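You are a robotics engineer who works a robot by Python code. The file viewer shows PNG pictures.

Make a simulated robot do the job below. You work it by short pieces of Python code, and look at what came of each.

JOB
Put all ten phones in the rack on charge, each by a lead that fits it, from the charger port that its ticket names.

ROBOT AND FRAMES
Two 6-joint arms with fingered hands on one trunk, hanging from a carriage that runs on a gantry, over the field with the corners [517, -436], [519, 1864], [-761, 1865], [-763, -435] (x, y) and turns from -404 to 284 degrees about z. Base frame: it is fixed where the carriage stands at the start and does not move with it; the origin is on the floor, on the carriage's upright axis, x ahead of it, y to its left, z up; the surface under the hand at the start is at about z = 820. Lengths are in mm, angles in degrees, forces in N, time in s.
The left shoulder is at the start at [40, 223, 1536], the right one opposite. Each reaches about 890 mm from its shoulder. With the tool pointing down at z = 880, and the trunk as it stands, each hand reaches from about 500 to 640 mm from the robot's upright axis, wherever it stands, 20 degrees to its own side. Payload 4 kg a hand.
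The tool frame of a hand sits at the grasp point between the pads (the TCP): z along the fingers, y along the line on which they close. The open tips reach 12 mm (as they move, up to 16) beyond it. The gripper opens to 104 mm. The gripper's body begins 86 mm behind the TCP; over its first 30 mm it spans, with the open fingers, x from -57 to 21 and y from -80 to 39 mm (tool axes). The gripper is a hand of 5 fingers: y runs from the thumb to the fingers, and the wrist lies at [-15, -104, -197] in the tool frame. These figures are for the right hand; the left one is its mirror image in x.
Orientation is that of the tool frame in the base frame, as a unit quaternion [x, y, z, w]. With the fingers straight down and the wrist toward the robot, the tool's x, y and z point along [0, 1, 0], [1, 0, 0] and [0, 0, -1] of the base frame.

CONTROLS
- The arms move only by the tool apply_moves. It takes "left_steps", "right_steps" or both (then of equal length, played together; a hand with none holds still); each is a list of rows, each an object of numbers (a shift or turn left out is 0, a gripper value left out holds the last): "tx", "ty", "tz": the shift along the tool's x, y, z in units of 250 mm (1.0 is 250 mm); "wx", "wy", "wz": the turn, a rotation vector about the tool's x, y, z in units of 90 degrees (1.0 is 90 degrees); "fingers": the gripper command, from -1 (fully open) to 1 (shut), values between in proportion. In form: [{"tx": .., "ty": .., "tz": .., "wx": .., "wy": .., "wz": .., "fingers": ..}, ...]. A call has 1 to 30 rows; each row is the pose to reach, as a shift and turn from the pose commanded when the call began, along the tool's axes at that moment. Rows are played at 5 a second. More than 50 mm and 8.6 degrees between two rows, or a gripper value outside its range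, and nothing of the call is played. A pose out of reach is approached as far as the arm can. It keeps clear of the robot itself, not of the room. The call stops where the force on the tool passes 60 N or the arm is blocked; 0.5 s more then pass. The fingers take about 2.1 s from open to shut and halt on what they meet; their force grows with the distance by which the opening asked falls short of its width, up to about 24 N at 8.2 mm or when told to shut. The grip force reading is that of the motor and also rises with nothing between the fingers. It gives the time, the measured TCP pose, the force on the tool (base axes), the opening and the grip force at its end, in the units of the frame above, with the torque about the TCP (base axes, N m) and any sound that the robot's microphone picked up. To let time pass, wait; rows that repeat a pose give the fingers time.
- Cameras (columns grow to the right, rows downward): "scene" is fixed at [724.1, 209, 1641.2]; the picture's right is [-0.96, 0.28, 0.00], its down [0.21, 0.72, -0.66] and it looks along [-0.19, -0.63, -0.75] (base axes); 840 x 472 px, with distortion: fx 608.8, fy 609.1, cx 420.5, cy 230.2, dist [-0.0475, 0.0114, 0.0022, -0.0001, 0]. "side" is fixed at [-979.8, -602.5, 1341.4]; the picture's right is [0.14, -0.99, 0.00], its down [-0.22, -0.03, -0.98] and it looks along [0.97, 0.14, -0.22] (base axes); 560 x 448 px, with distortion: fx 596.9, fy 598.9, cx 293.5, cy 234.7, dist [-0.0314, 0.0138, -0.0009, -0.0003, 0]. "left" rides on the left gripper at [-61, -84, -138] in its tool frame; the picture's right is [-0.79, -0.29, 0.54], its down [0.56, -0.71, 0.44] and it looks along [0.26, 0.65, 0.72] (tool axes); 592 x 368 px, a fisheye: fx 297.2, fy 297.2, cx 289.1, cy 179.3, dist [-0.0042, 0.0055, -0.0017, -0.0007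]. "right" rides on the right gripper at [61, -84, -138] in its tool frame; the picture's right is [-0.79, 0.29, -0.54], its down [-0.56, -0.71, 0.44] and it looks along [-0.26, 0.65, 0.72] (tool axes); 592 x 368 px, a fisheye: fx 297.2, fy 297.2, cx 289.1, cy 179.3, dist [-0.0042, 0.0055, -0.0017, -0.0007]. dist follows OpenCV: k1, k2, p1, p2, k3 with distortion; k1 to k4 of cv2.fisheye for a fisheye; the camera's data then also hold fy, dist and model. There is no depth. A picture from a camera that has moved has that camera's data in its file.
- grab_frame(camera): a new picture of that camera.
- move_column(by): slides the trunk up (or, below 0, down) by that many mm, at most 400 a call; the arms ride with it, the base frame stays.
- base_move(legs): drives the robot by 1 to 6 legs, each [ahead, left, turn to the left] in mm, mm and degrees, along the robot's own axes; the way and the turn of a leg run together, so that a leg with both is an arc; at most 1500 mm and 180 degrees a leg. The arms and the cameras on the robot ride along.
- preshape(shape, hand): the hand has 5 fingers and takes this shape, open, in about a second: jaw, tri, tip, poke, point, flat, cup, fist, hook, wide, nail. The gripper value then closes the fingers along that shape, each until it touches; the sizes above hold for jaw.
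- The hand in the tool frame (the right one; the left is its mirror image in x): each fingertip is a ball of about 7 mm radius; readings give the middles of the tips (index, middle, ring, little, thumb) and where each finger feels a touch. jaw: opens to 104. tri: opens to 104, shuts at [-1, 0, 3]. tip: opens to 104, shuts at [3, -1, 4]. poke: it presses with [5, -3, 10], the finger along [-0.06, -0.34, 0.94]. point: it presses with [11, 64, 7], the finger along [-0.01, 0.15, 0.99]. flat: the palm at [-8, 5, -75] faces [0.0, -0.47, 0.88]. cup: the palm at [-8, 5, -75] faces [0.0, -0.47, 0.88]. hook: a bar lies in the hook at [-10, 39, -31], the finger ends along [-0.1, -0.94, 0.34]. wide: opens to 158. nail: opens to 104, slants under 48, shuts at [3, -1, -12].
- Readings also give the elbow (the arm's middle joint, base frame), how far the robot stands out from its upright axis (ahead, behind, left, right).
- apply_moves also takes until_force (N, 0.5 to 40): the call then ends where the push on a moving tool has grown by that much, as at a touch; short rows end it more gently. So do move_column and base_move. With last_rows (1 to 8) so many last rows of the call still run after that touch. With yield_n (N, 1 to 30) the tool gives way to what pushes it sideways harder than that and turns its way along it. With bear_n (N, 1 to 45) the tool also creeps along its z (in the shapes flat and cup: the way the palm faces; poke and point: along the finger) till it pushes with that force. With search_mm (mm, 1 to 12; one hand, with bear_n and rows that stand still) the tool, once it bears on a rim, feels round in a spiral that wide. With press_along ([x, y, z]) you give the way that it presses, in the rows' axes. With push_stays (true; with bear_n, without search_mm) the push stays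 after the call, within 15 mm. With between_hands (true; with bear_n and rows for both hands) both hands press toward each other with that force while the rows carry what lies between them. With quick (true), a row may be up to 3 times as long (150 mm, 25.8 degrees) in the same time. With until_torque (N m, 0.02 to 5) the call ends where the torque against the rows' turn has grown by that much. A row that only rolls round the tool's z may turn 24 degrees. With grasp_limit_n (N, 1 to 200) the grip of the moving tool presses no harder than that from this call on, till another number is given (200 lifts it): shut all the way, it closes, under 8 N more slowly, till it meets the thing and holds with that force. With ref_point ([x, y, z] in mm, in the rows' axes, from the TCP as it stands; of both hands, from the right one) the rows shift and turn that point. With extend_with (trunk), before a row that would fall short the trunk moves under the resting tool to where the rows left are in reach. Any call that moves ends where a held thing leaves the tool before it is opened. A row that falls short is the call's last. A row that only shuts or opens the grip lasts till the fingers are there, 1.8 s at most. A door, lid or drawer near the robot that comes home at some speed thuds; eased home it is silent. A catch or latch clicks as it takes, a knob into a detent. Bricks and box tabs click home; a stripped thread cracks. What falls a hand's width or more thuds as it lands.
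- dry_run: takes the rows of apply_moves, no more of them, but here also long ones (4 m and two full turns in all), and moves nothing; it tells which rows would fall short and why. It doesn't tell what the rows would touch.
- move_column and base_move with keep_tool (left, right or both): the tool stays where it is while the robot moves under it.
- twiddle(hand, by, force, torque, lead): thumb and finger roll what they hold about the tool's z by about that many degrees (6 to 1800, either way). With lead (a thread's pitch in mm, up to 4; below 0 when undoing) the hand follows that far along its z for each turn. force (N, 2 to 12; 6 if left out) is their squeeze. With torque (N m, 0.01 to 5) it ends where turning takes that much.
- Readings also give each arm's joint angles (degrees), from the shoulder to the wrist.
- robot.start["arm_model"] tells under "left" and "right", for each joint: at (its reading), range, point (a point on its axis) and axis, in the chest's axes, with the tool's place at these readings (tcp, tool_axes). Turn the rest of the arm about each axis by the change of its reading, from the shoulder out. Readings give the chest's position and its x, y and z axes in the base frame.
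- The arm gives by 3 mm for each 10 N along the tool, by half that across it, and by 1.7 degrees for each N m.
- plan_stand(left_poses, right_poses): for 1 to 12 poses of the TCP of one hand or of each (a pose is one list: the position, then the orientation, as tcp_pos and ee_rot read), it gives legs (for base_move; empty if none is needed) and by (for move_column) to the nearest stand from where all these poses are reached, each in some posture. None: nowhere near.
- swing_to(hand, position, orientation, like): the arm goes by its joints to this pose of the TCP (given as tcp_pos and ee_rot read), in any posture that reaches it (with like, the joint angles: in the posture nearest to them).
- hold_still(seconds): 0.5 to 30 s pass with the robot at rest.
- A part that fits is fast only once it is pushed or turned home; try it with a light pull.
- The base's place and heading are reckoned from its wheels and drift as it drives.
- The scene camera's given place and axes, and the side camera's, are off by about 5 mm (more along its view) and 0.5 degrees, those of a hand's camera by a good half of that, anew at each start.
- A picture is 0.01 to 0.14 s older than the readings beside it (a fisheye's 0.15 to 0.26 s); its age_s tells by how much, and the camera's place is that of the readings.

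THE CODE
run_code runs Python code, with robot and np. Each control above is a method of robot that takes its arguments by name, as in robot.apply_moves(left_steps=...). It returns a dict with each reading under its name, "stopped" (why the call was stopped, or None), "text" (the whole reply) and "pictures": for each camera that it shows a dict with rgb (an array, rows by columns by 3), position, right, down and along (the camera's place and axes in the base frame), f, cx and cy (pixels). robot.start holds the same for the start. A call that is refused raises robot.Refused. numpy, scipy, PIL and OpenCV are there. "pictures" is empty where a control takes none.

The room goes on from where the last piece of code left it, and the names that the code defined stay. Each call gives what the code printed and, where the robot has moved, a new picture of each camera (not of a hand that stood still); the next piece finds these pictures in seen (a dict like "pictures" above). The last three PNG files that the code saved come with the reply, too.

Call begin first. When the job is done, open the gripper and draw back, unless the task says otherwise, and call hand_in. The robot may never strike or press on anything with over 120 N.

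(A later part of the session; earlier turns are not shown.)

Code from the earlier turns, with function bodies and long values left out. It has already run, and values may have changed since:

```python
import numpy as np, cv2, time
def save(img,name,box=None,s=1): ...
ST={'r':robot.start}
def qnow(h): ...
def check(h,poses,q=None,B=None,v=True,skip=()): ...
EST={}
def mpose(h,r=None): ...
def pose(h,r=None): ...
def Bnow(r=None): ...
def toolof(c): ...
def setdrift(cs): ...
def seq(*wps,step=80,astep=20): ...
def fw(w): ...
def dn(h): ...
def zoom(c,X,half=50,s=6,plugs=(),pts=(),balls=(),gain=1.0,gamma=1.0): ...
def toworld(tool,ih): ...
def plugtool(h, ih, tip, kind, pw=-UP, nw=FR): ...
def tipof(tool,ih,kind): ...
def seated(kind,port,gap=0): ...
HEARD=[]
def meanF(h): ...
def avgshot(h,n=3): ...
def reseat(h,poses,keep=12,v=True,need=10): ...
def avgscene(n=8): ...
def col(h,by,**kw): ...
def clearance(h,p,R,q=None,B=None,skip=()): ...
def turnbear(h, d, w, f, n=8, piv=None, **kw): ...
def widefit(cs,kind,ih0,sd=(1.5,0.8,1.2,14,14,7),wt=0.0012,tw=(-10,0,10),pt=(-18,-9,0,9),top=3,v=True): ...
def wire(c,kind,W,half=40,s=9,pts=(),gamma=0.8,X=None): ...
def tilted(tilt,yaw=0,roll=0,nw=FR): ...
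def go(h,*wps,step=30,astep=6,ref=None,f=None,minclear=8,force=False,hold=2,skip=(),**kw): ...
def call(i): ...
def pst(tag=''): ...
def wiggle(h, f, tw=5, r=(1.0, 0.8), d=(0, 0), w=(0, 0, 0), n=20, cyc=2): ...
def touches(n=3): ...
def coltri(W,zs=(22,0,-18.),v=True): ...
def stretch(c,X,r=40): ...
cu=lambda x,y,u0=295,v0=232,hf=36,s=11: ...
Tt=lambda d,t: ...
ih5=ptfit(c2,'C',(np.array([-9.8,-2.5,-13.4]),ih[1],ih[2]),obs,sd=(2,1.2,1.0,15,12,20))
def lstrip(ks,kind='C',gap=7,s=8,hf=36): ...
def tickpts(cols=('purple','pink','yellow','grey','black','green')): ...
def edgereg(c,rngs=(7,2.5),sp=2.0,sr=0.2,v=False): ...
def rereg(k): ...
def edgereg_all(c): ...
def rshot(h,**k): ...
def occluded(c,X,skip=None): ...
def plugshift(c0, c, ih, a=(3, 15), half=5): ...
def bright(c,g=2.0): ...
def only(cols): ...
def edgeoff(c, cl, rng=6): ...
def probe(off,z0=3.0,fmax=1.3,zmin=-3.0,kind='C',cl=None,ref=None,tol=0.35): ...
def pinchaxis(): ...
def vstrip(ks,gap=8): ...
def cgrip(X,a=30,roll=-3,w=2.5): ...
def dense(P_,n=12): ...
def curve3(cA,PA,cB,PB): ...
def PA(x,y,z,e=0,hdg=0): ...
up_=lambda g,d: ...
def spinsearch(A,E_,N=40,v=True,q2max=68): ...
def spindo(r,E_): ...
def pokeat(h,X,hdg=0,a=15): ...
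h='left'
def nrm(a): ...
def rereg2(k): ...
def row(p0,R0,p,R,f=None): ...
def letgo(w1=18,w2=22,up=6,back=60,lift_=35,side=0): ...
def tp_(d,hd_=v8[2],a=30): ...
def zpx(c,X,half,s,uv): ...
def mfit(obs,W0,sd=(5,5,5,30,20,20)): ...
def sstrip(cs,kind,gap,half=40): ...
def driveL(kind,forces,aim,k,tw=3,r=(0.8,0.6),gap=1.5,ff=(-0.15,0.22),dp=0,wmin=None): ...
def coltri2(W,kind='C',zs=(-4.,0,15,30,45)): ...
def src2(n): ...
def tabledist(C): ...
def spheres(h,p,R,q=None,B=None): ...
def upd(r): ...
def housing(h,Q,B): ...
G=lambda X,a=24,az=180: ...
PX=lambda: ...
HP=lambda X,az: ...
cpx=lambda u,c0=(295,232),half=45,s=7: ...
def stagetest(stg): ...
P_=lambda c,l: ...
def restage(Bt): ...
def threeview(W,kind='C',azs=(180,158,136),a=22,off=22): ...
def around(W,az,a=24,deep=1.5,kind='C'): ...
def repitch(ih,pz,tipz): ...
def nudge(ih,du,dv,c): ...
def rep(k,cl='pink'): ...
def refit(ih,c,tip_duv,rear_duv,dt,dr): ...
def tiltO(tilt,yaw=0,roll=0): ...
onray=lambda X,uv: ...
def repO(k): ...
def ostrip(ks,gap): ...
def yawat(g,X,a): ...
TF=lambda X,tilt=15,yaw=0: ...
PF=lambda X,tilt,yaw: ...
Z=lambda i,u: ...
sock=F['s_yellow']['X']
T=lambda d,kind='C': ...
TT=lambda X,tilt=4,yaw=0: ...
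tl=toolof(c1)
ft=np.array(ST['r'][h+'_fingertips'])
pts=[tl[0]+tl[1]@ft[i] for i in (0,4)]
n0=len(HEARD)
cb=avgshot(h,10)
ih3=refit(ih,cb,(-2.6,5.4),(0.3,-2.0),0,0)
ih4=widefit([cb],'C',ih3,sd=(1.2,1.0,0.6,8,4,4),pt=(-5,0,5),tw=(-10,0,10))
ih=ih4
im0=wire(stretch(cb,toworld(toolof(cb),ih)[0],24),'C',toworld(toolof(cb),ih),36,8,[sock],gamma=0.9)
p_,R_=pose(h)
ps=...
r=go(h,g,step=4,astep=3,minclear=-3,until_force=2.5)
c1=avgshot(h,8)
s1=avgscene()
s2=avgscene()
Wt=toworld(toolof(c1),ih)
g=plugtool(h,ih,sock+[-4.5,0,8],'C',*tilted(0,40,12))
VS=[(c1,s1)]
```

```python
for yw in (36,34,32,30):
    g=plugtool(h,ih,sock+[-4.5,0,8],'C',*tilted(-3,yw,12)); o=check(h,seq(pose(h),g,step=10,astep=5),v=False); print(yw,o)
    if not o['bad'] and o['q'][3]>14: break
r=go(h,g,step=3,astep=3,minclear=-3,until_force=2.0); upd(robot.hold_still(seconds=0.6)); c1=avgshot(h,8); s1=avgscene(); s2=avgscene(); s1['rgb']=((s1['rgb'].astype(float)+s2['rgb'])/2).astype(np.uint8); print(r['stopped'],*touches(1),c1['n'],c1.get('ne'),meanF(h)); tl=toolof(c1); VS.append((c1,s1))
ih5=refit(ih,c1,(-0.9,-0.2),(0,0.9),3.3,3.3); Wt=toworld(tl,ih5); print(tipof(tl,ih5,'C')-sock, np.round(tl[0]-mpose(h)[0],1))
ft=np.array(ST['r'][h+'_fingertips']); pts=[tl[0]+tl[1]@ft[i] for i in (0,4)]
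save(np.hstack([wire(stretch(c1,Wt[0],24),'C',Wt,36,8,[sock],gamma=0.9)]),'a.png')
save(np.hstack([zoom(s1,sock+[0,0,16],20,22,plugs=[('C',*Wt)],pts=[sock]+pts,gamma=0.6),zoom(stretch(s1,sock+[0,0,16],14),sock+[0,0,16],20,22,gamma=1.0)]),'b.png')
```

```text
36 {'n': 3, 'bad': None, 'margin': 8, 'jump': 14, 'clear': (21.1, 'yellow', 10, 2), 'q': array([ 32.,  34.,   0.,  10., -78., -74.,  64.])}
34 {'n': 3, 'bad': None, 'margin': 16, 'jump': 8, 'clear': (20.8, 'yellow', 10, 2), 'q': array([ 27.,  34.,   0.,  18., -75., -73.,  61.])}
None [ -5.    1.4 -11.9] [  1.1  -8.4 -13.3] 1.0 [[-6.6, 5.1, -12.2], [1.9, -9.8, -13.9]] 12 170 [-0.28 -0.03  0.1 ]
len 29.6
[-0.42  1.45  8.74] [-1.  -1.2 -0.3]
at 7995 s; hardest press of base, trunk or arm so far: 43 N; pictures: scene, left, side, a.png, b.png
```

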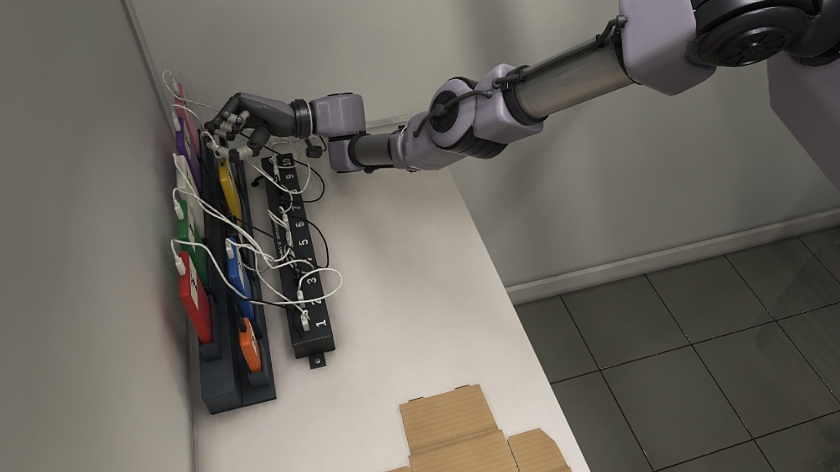

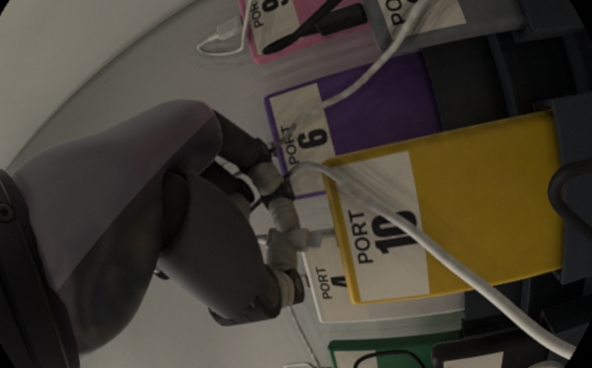

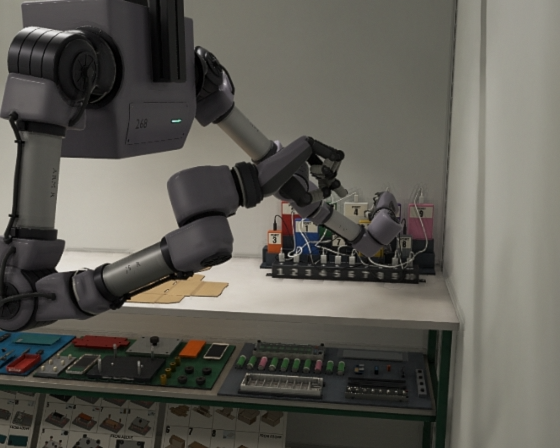

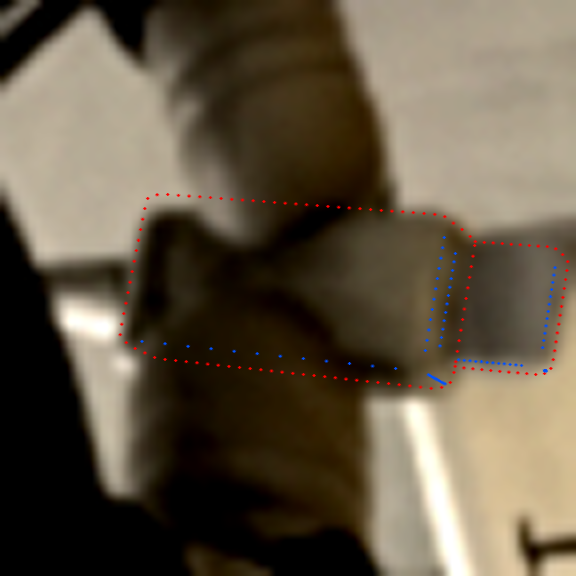

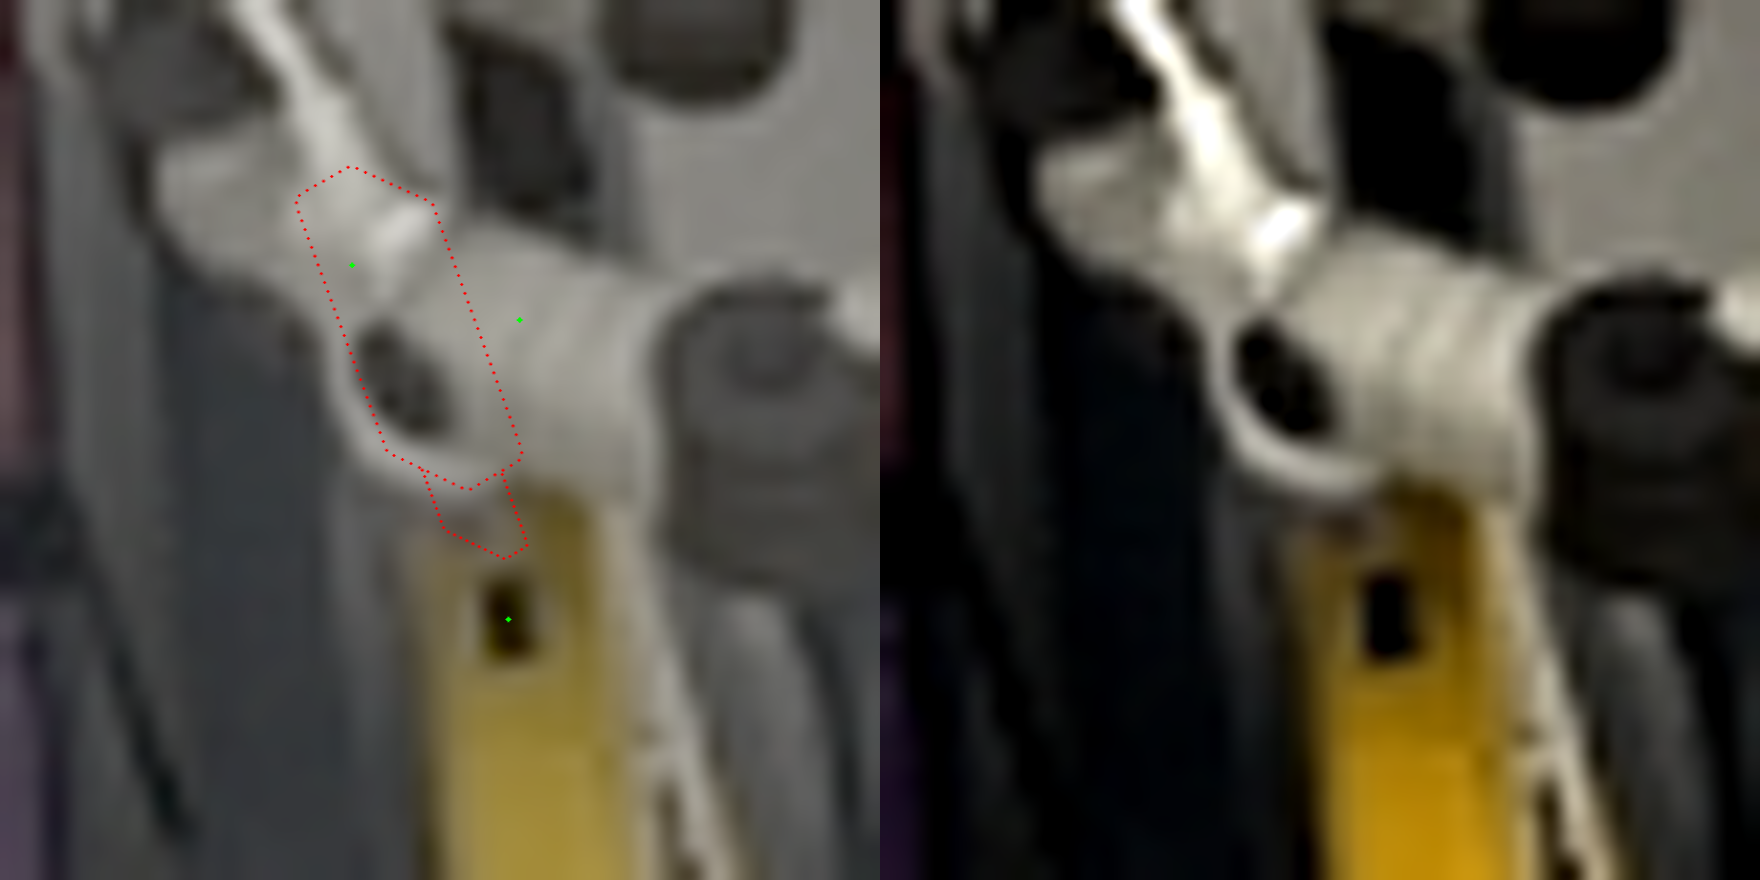

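```python
ihold=ih; ih=refit(ih,c1,(-0.9,-0.2),(0,0.9),3.9,3.4); print(ih)
pw,nw=tilted(3,-3,12); print([clearance(h,*T([0,0,z]))[:3] for z in (4,0,-3)])
go(h,plugtool(h,ih,sock+[-1,1,11],'C',*tilted(2,15,12)),T([0,1,8]),step=3,astep=3,minclear=-10); upd(robot.hold_still(seconds=0.8)); c3=avgshot(h,10); print(*touches(1),c3['n'],c3.get('ne'),tipof(toolof(c3),ih,'C')-sock,edgeoff(c3,'yellow'),np.round(toolof(c3)[0]-mpose(h)[0],1),np.round(qnow(h)))
s1=avgscene(); Wt=toworld(toolof(c3),ih)
save(np.hstack([wire(stretch(c3,Wt[0],24),'C',Wt,40,9,[sock],gamma=0.9),zoom(s1,sock+[0,0,18],20,18,plugs=[('C',*Wt)],pts=[sock],gamma=0.6)]),'a.png')
```

```text
len 29.4
(array([ -3.76,  -2.32, -10.03]), array([-0.82, -0.54,  0.18]), array([-0.13, -0.14, -0.98]))
[(9.8, 'yellow', 10), (6.1, 'yellow', 10), (3.4, 'yellow', 10)]
[ -5.2   1.9 -12.7] [  1.6  -7.4 -13. ] 1.0 [[-6.6, 5.1, -12.2], [1.9, -9.8, -13.9]] 17 170 [-0.46  1.27  9.82] [0.05, 0.02, 0.08] [-0.2 -0.7 -0.3] [-14.  48.   0.  62. -63. -53.  67.]
at 8001 s; hardest press of base, trunk or arm so far: 43 N; pictures: scene, left, side, a.png
```

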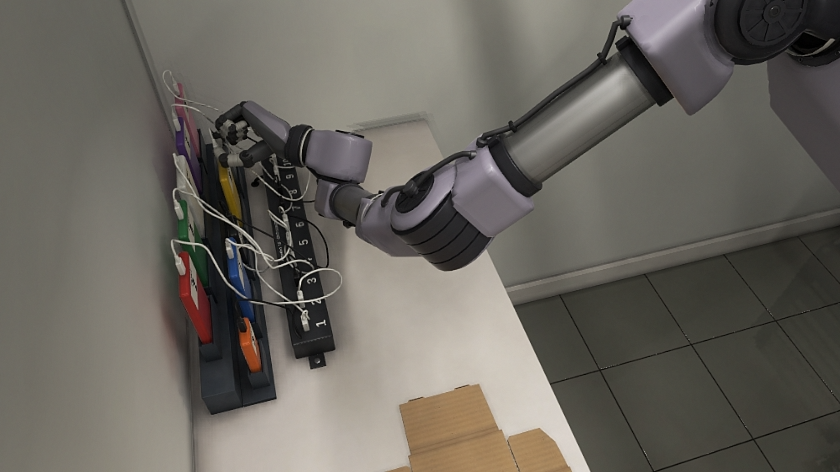

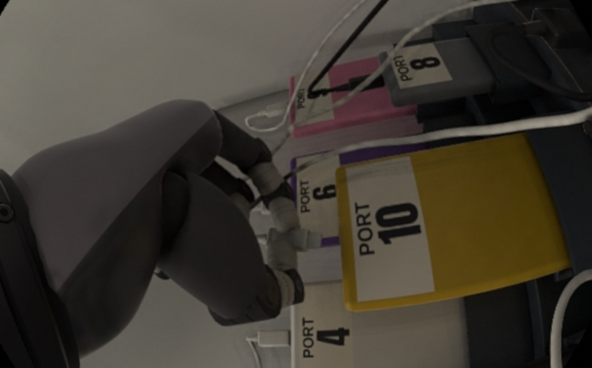

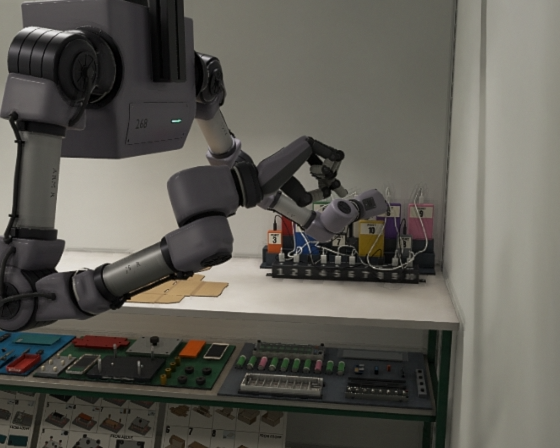

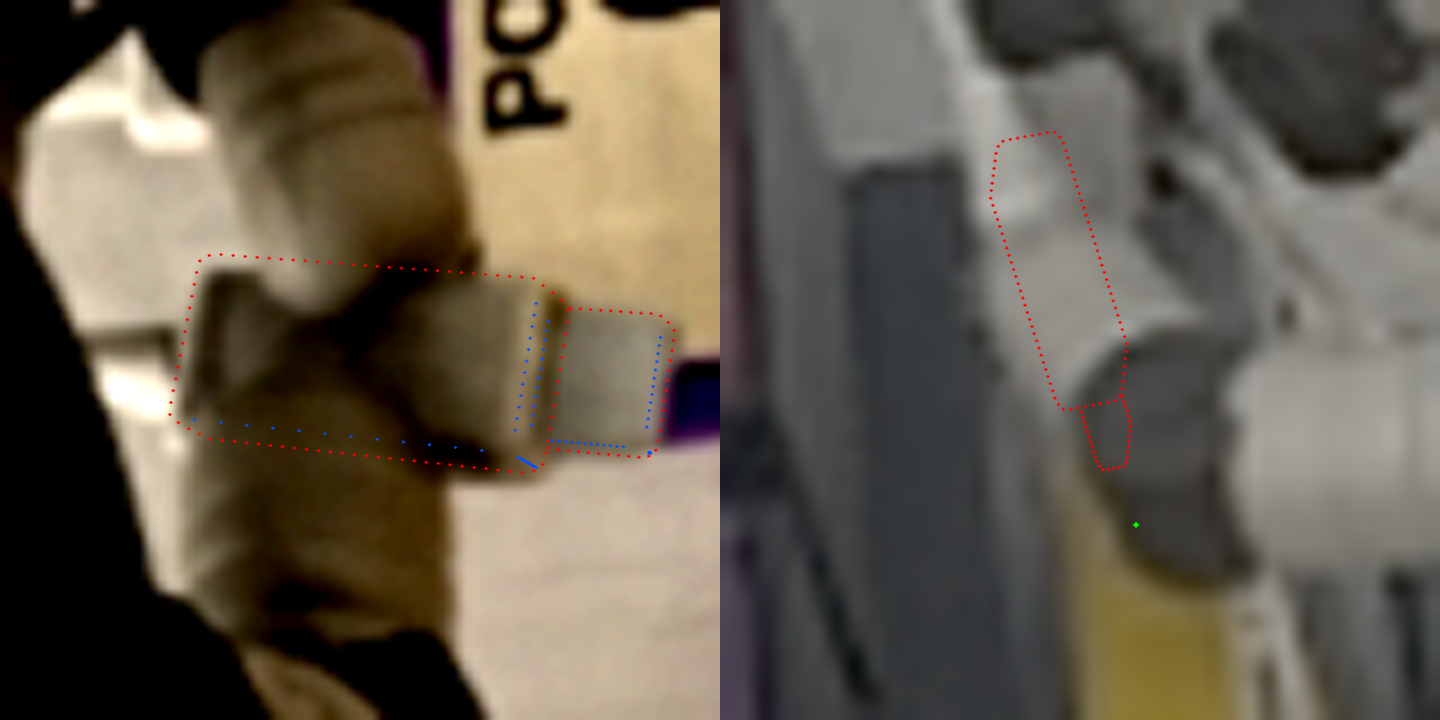

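```python
ih=nudge(ih,0,0.3,c3); ks=[]
for x_ in (-0.3,-1.9,1.2):
    c,d,tot=probe(np.array([x_,1.1-0.35*x_,0]),z0=2.8,fmax=0.75,cl='yellow',tol=0.3,zmin=-2.5); ks.append(c)
    if d<-0.1: break
    col(h,-tot+0.3)
print(*touches(1))
save(np.hstack([wire(stretch(k,sock+[0,0,14],30),'C',seated('C',sock,7)[1:],40,7,[sock],gamma=0.9) for k in ks]+[wire(stretch(c,sock+[0,0,14],30),'C',toworld(toolof(c),ih),40,7,[sock],gamma=0.9)])[:,-1700:],'a.png')
```

```text
probe [-0.3  1.2] at [-0.5  1.3 -0.4] [(1.2, 0.1), (0.3, 0.4), (0.3, 0.2), (-0.4, 1.8)] d 0.86 F [0.1 0.2] plug [-1.17  0.2 ] phone [-0.01, -0.11, 0.1]
probe [-1.9  1.8] at [-1.8  1.8 -0.1] [(1.6, -0.1), (0.6, 0.0), (0.3, 0.2), (-0.1, 2.8)] d 1.88 F [0. 0.] plug [-1.1   0.18] phone [0.0, -0.11, 0.1]
probe [1.2 0.7] at [ 0.7 -0.3  0.2] [(1.6, -0.1), (0.9, 0.1), (0.2, 1.3)] d 1.12 F [-0.1 -0.4] plug [-0.13  1.36] phone [-0.0, -0.1, 0.09]
[ -4.6   2.1 -12.5] [  0.9  -8.4 -12.5] 0.0 [[-6.6, 5.1, -12.2], [2.4, -10.8, -12.0]]
at 8075 s; hardest press of base, trunk or arm so far: 43 N; pictures: scene, left, side, a.png
```

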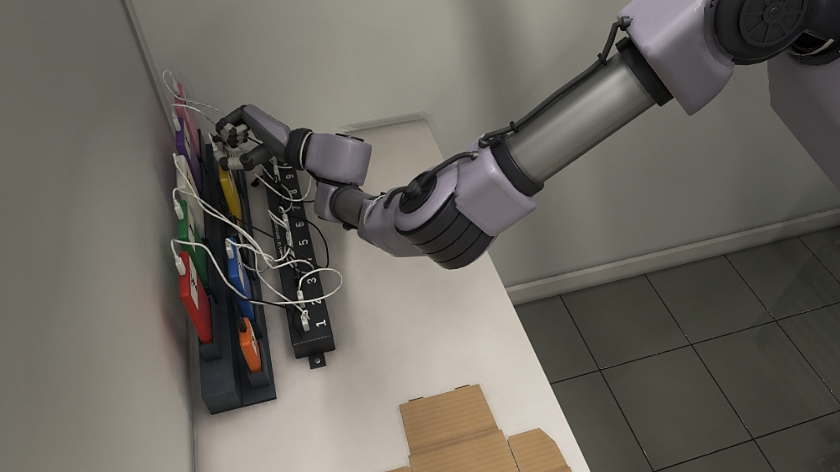

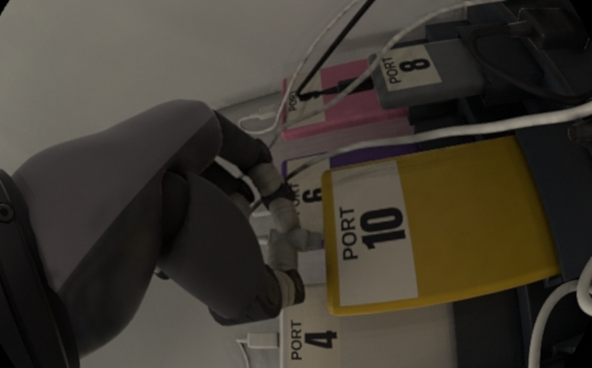

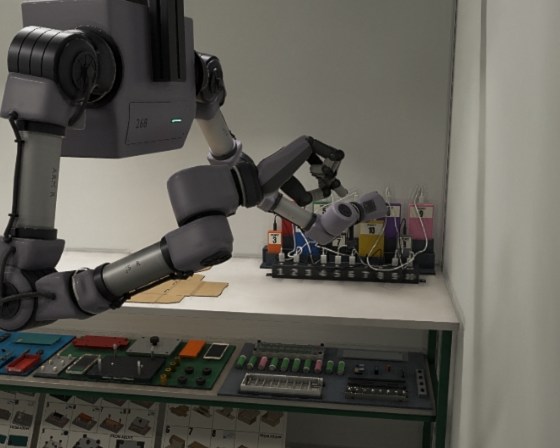

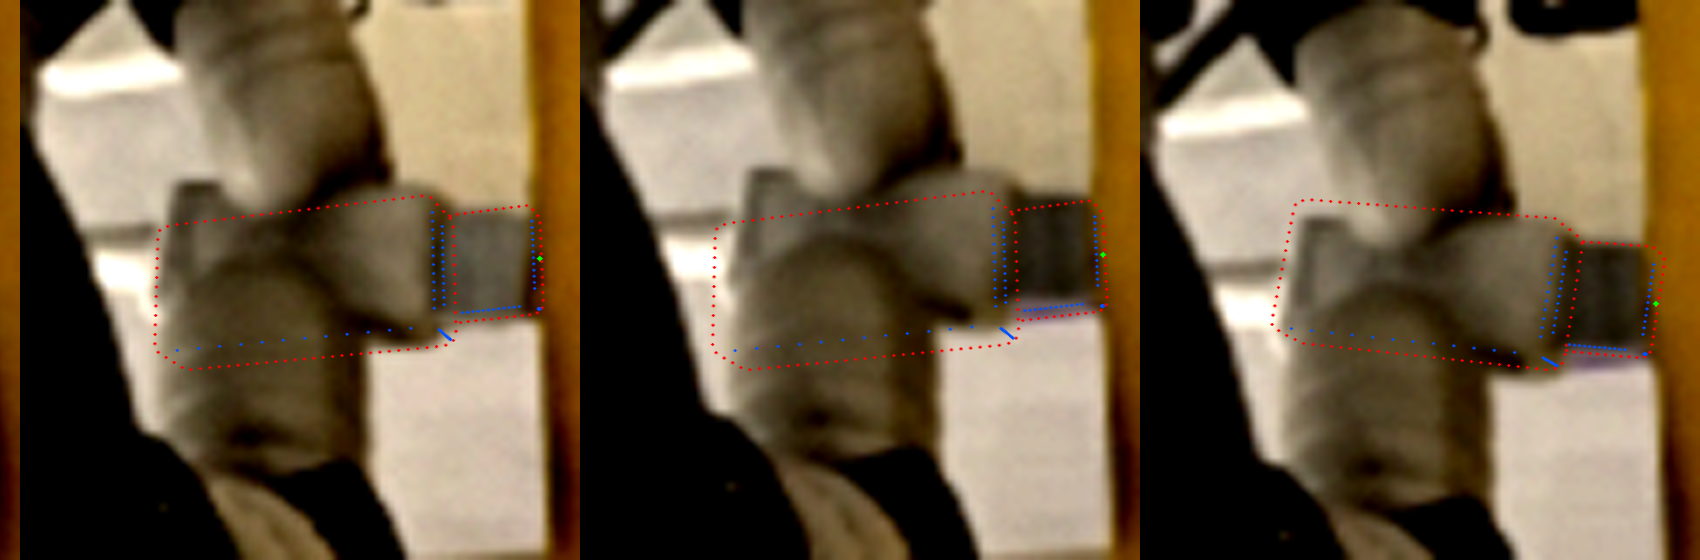

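```python
col(h,4); upd(robot.hold_still(seconds=0.6)); pw,nw=tilted(3,-3,18); go(h,T([0.4,2.4,6]),step=3,astep=2,minclear=-10); upd(robot.hold_still(seconds=0.6)); cb=avgshot(h,6)
sh=plugshift(c3,cb,ih)[0]; print('shift',sh); ih=nudge(ih,sh[0]*1.2,sh[1]*1.2,cb); im0=wire(stretch(cb,toworld(toolof(cb),ih)[0],24),'C',toworld(toolof(cb),ih),40,7,[sock],gamma=0.9); ks=[]
for x_ in (0.5,-1.2):
    c,d,tot=probe(np.array([x_,2.5-0.35*x_,0]),z0=2.8,fmax=0.75,cl='yellow',tol=0.4,zmin=-2.5); ks.append(c)
    if d<0.1: break
    if x_>0: col(h,-tot+0.3)
print(*touches(1))
save(np.hstack([im0]+[wire(stretch(k,sock+[0,0,14],30),'C',seated('C',sock,7)[1:],40,7,[sock],gamma=0.9) for k in ks]),'a.png')
```

```text
shift [ 0.36 -0.42]
probe [0.5 2.3] at [ 0.6  2.2 -0.2] [(1.2, 0.1), (0.2, -0.5), (-0.2, 1.4)] d 0.77 F [-0.1  0.5] plug [ 0.33 -1.53] phone [-0.06, 0.04, 0.04]
probe [-1.2  2.9] at [-0.7  2.3 -1.7] [(1.3, -0.2), (0.2, -0.2), (-0.3, -0.1), (-1.1, 0.7), (-1.1, 0.5), (-1.7, 1.2)] d -0.82 F [ 0.2 -0.4] plug [-1.37  0.6 ] phone [-0.02, 0.02, 0.05]
[ -5.1   1.8 -12. ] [  1.1  -7.6 -12.2] 1.2 [[-6.6, 5.1, -12.2], [2.3, -9.9, -12.5]]
at 8106 s; hardest press of base, trunk or arm so far: 43 N; pictures: scene, left, side, a.png
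```

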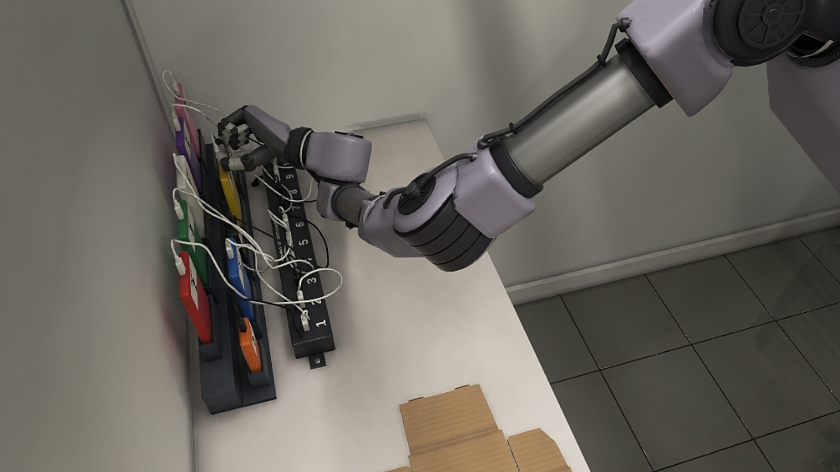

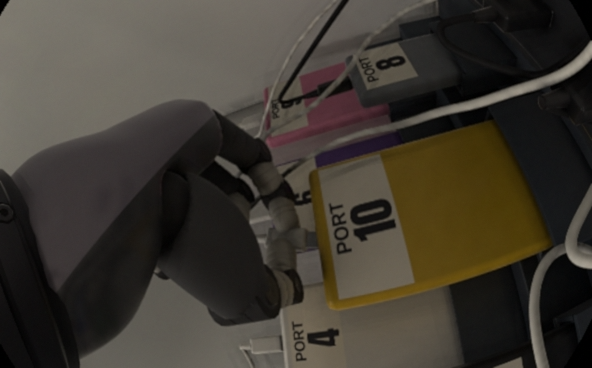

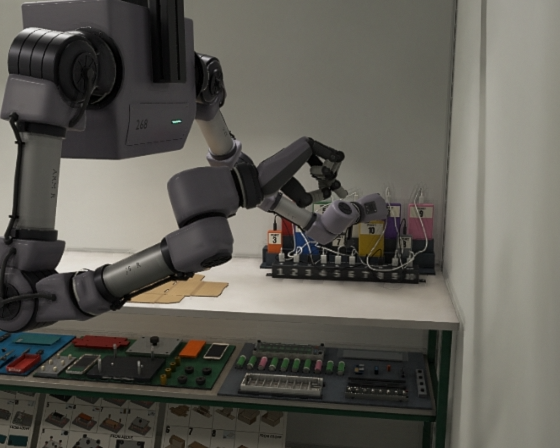

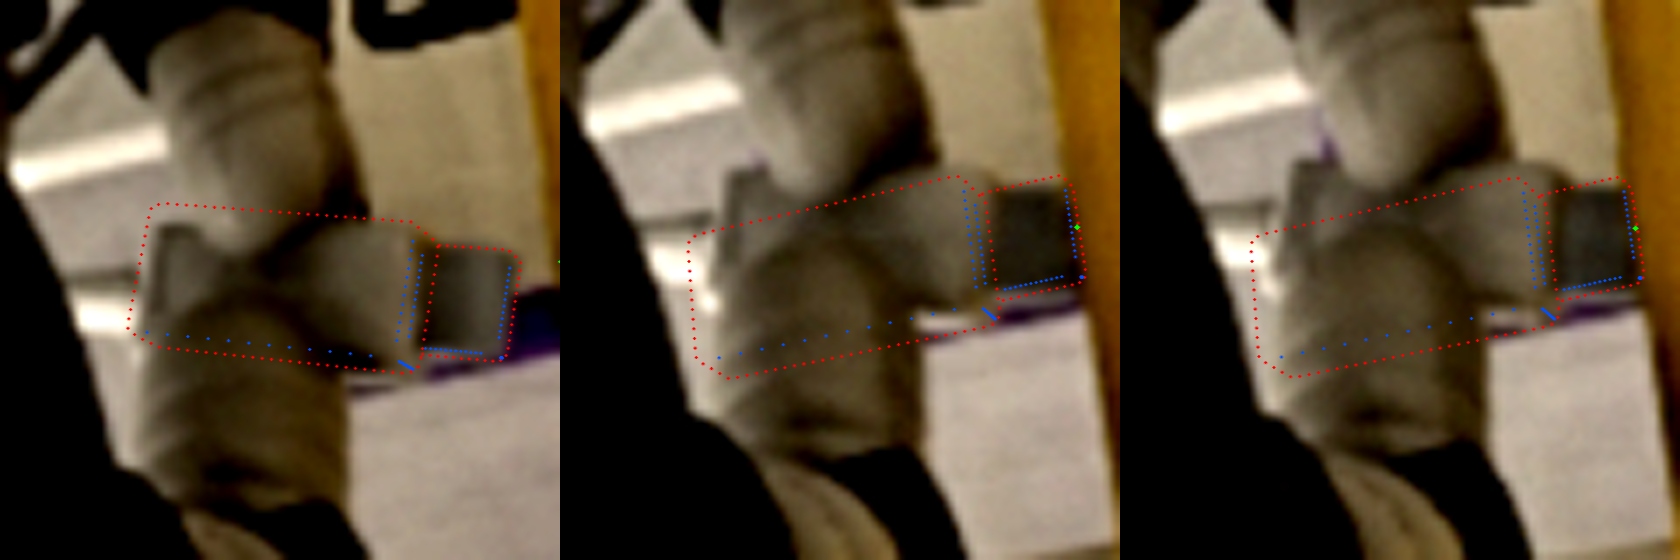

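```python
ks=[]; k=pst('start'); rep(k,'yellow')
wiggle(h,2.0,tw=2,r=(0.4,0.3),d=(0,1.0),w=(-6,0,0),n=12); k=pst('up1'); rep(k,'yellow')
wiggle(h,2.5,tw=3,r=(0.4,0.3),d=(0,1.6),w=(-6,0,0),n=12); k=pst('up2'); rep(k,'yellow')
vstrip(ks,6)
```

```text
start pinch [-1.8 -3.  17.8] F [ 0.  -0.8  1.2] yaw -0.2 roll 16.0 pitch 12 w 1.2 n 17
    [[-5.8, 2.4, -12.0], [1.5, -7.9, -12.5]] [-0.03, -0.03, 0.05] [-0.4  2.2 -1.7]
up1 pinch [-2.3 -2.1 18.1] F [0.4 0.  1.2] yaw 0.1 roll 10.0 pitch 12 w 1.5 n 16
    [[-5.3, 1.6, -12.4], [1.0, -7.6, -12.8]] [0.01, -0.15, 0.05] [-0.9  1.1 -1.9]
up2 pinch [-1.7 -0.4 18.1] F [0.1 0.2 3.2] yaw -0.1 roll 3.9 pitch 12 w 1.4 n 16
    [[-4.5, 1.8, -11.8], [0.3, -7.9, -12.5]] [-0.04, -0.13, 0.06] [-0.3  0.6 -2.1]
at 8115 s; hardest press of base, trunk or arm so far: 43 N; pictures: scene, left, side, a.png
```

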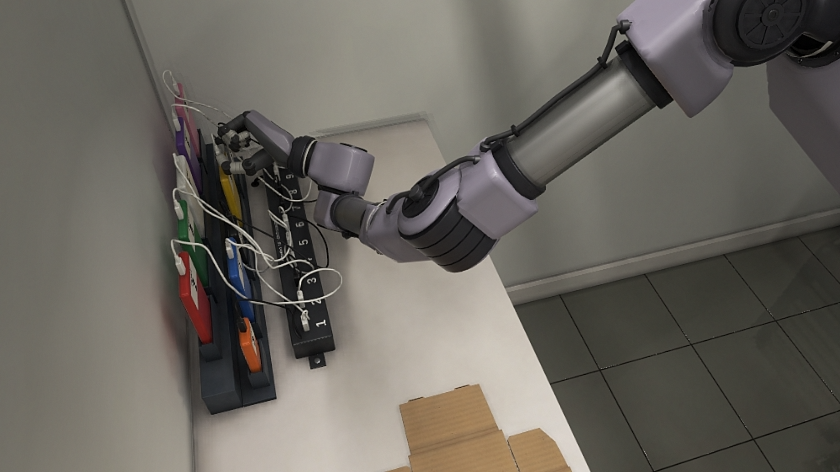

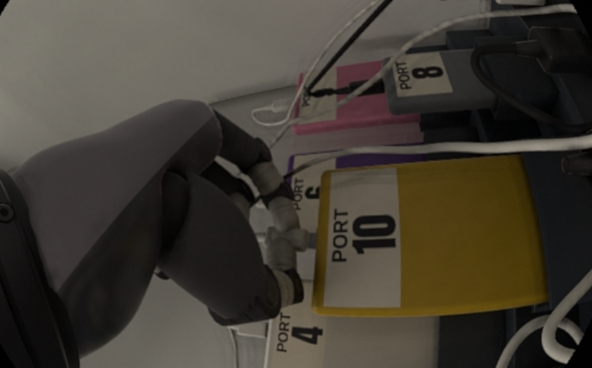

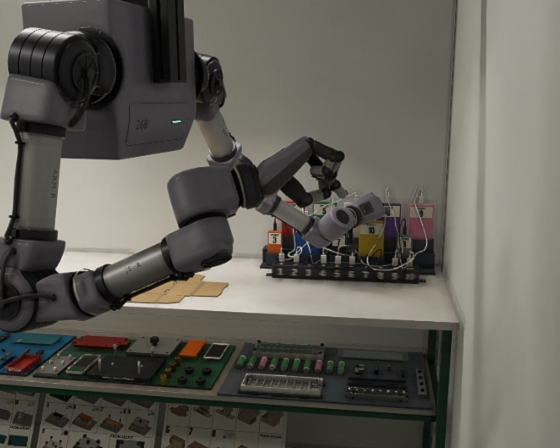

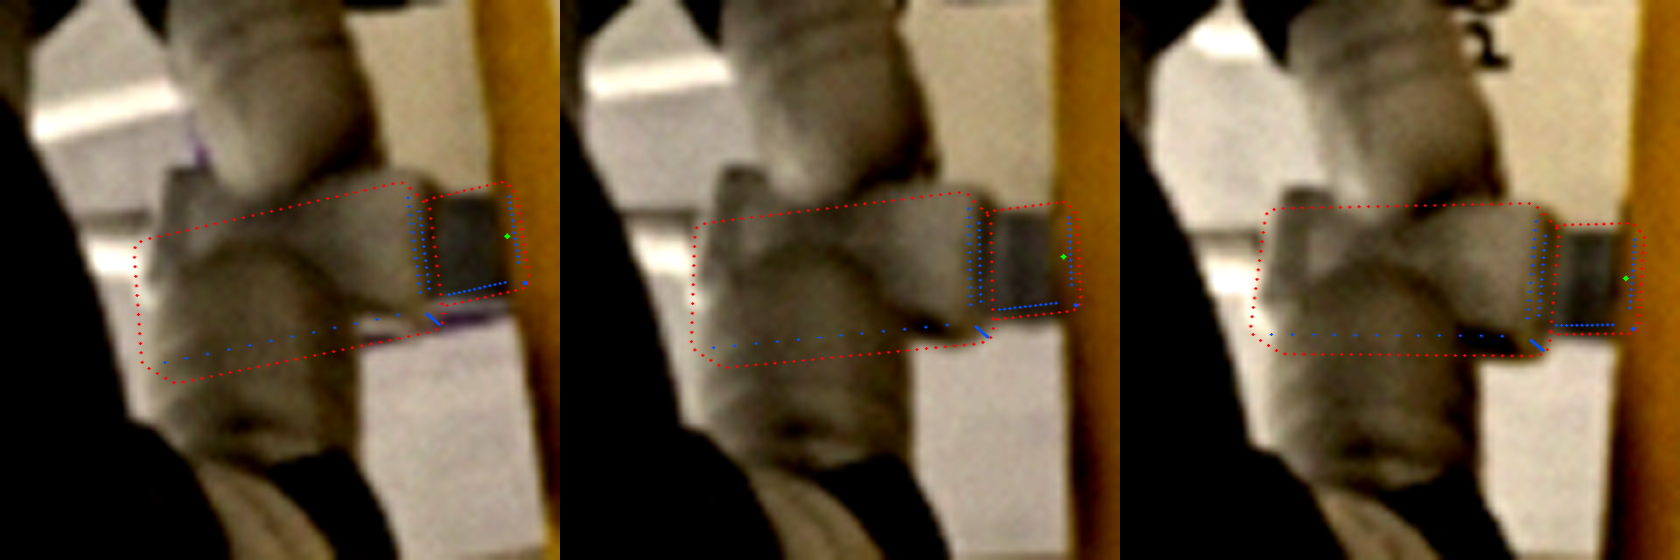

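```python
ks=[]
wiggle(h,2.5,tw=4,r=(0.5,0.4),d=(0,0.7),w=(-5,0,0),n=14); k=pst('up3'); rep(k,'yellow')
wiggle(h,4.0,tw=5,r=(0.6,0.5),d=(0.3,0.6),w=(-1,0,0),n=16); k=pst('push'); rep(k,'yellow'); print(ST['r'].get(h+'_touch'),HEARD[n0:])
vstrip(ks,5)
```

```text
up3 pinch [-1.6  1.  18.1] F [0.2 0.5 1.5] yaw 0.1 roll -1.0 pitch 12 w 1.5 n 15
    [[-5.0, 1.1, -12.5], [1.3, -8.7, -13.3]] [0.04, -0.09, 0.08] [-0.2  0.3 -2.1]
push pinch [-1.6  1.3 16.8] F [-0.2  0.   3. ] yaw -0.1 roll -2.1 pitch 12 w 1.5 n 14
    [[-4.9, 2.4, -11.6], [1.1, -7.9, -12.5]] [0.01, -0.2, 0.06] [-0.1  0.2 -3.4]
[[-4.9, 2.4, -11.6], None, None, None, [1.1, -7.9, -12.5]] []
at 8124 s; hardest press of base, trunk or arm so far: 43 N; pictures: scene, left, side, a.png
```

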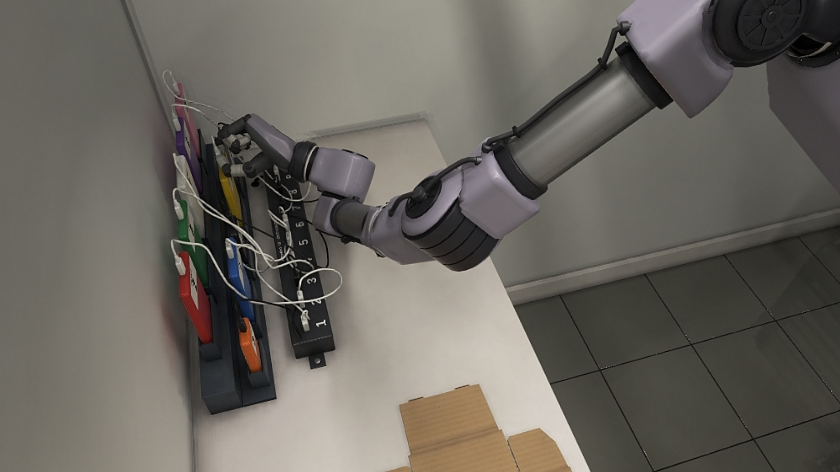

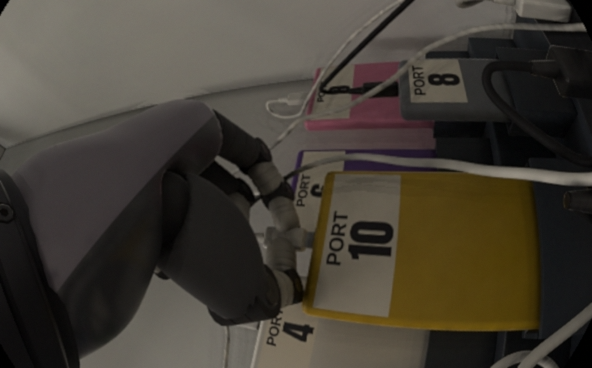

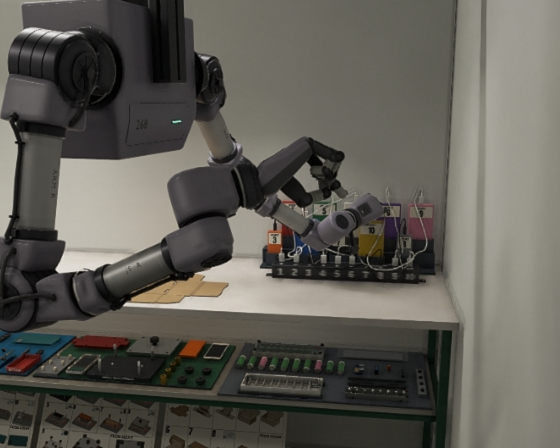

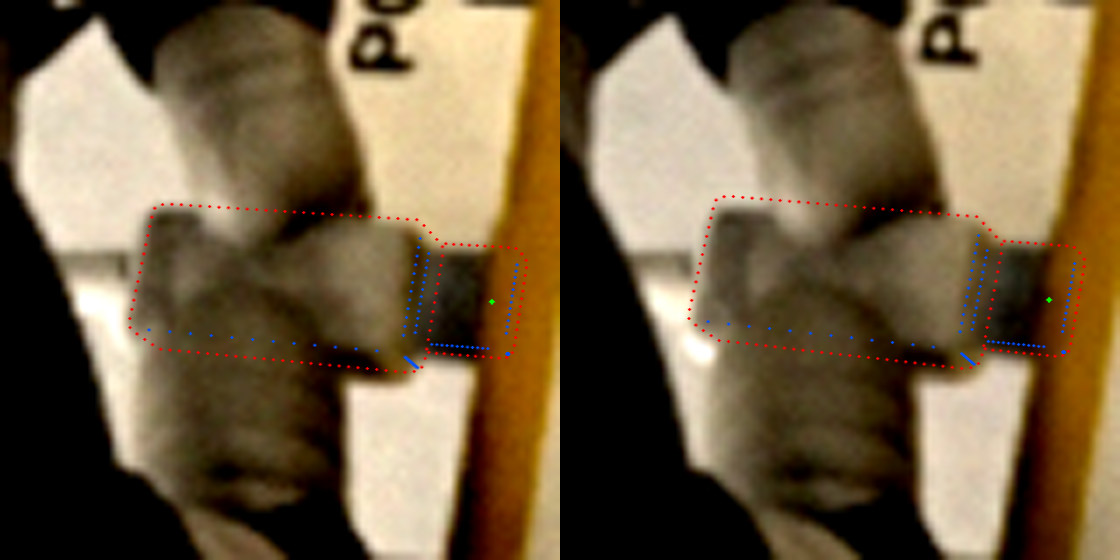

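```python
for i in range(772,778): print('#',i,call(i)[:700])
ks=[]
wiggle(h,5.5,tw=4,r=(0.6,0.4),d=(0.3,-0.2),w=(0,3,0),n=16); k=pst('p5.5'); rep(k,'yellow'); print(ST['r'].get(h+'_touch'),HEARD[n0:])
vstrip(ks,4)
```

```text
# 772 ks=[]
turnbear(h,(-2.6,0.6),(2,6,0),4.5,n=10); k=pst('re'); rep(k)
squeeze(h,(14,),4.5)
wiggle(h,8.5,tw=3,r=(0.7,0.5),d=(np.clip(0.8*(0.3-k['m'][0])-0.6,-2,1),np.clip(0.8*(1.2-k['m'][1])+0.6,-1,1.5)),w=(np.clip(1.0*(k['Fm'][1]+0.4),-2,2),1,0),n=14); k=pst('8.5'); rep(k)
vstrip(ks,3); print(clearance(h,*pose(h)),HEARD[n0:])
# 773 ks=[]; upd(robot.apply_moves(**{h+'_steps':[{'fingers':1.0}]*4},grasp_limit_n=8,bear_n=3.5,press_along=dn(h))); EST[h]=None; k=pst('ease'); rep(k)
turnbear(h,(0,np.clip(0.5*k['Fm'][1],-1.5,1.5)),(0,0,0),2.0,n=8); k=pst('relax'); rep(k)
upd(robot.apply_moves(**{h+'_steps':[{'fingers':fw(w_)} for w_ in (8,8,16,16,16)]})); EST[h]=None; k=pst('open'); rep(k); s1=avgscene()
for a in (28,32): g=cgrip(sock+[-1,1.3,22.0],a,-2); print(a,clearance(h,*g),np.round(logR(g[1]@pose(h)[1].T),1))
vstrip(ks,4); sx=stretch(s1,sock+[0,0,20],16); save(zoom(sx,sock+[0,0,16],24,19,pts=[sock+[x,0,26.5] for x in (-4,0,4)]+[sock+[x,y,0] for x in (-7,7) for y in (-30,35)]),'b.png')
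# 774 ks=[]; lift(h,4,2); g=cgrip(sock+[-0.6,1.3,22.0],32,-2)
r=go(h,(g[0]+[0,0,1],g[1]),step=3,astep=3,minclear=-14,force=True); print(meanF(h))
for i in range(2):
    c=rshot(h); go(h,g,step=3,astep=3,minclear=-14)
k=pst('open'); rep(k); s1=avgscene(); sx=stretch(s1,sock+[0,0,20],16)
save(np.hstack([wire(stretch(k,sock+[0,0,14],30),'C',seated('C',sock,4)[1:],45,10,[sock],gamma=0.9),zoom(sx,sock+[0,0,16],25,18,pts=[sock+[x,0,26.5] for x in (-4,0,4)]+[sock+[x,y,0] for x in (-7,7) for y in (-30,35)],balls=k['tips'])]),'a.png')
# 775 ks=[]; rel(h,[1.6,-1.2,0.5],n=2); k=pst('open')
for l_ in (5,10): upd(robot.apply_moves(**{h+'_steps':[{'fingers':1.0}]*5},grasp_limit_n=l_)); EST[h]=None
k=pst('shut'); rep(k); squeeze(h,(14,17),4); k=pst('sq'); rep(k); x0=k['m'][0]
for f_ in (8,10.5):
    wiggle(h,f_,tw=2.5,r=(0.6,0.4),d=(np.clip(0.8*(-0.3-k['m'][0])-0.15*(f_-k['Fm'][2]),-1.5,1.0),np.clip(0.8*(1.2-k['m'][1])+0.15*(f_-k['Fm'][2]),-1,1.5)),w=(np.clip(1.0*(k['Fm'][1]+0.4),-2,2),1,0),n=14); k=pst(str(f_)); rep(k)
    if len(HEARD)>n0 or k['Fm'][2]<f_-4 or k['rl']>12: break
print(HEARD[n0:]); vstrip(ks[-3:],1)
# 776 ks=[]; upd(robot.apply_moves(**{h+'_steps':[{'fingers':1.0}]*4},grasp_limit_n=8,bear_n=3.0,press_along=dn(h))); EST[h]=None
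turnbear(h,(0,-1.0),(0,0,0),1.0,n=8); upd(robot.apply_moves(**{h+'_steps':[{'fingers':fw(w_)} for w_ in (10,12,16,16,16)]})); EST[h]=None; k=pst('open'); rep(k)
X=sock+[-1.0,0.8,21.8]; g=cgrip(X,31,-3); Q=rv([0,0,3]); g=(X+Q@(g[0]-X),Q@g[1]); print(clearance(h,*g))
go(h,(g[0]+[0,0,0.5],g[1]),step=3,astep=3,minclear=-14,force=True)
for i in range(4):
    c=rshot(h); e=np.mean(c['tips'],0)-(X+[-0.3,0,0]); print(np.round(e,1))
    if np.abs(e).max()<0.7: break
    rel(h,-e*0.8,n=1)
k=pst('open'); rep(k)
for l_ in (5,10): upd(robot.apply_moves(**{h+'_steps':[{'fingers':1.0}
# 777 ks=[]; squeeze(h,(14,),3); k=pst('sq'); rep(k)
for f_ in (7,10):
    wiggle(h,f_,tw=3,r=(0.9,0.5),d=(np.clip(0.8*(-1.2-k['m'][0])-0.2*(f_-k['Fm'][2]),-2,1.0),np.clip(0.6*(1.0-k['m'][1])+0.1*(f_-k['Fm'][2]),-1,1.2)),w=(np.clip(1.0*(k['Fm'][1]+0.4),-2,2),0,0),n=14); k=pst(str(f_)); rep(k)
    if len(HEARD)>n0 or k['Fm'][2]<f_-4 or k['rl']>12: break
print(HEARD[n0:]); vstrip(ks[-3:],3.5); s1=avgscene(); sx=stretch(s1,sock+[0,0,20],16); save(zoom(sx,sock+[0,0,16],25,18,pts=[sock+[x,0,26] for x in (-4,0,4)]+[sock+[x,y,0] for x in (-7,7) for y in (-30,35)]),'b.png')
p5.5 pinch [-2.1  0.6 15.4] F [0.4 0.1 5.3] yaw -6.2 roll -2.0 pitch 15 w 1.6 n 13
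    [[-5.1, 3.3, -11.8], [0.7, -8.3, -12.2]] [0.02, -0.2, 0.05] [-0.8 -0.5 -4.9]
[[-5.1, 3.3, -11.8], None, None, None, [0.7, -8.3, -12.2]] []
at 8128 s; hardest press of base, trunk or arm so far: 43 N; pictures: scene, left, side, a.png
```

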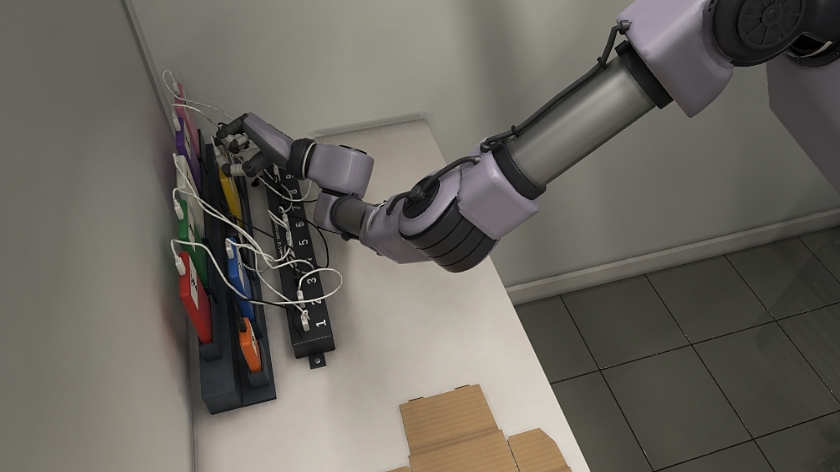

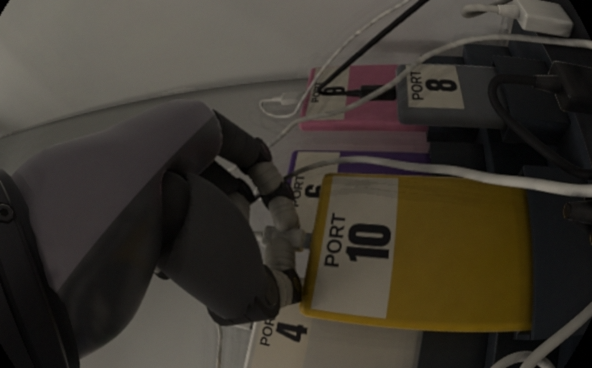

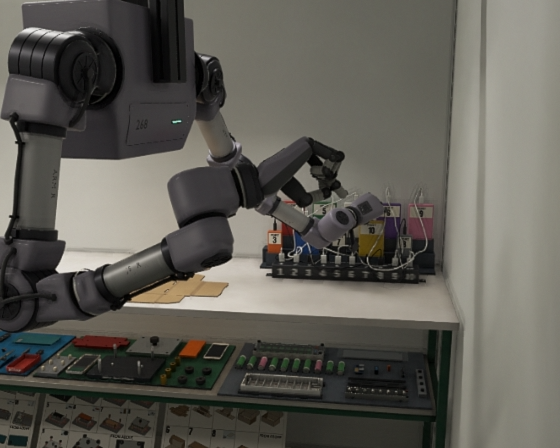

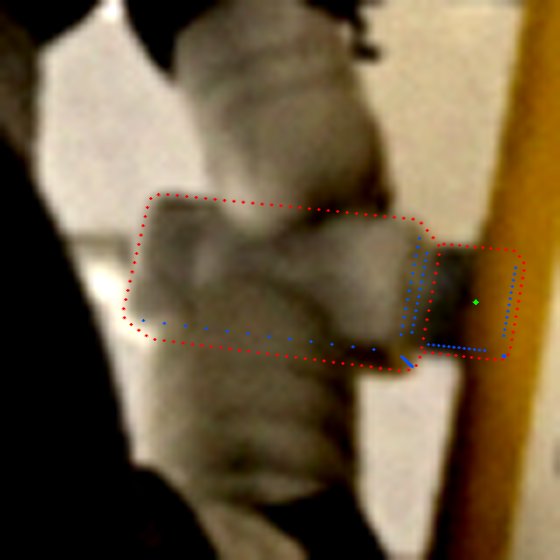

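```python
ks=[]
wiggle(h,6.5,tw=3,r=(0.6,0.4),d=(0.0,0.2),w=(1,4,0),n=14); k=pst('p6.5'); rep(k,'yellow'); print(ST['r'].get(h+'_touch'),HEARD[n0:])
upd(robot.apply_moves(**{h+'_steps':[{'fingers':1.0}]*4},grasp_limit_n=8,bear_n=3.5,press_along=dn(h))); EST[h]=None; k=pst('ease')
turnbear(h,(0,np.clip(0.5*k['Fm'][1],-1.5,1.5)),(0,0,0),1.5,n=8); k=pst('relax'); rep(k,'yellow')
upd(robot.apply_moves(**{h+'_steps':[{'fingers':fw(w_)} for w_ in (8,8,16,16,16)]})); EST[h]=None; k=pst('open'); rep(k,'yellow'); s1=avgscene()
vstrip(ks,4); sx=stretch(s1,sock+[0,0,20],16); save(zoom(sx,sock+[0,0,16],24,19,pts=[sock+[x,0,26.5] for x in (-4,0,4)]+[sock+[x,y,0] for x in (-7,7) for y in (-30,35)]),'b.png')
```

```text
p6.5 pinch [-1.3  0.6 15.2] F [-0.3 -0.1  6.8] yaw -4.6 roll 0.7 pitch 19 w 1.7 n 12
    [[-5.2, 2.7, -11.8], [1.2, -7.9, -14.4]] [0.03, -0.15, 0.04] [-2.  -0.3 -5.9]
[[-5.2, 2.7, -11.8], None, None, None, [1.2, -7.9, -14.4]] []
ease pinch [-1.2  0.4 15.5] F [ 0.2 -0.5  3.4] yaw -3.0 roll -0.5 pitch 19 w 1.1 n 13
relax pinch [-1.7  0.2 15.6] F [0.2 0.5 2.1] yaw -4.5 roll -5.3 pitch 19 w 0.7 n 14
    [[-5.5, 3.0, -12.1], [0.6, -8.0, -12.9]] [0.05, -0.17, 0.07] [-2.5  0.1 -4.5]
open pinch [-7.1 -0.3 13.6] F [-2.5  1.3  3.4] yaw -11.7 roll -18.6 pitch 18 w 16.6 n 13
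    [None, [-3.3, -26.6, -8.7]] [-0.04, 0.54, 0.14] [-7.6  0.8 -5.6]
at 8140 s; hardest press of base, trunk or arm so far: 43 N; pictures: scene, left, side, a.png, b.png
```

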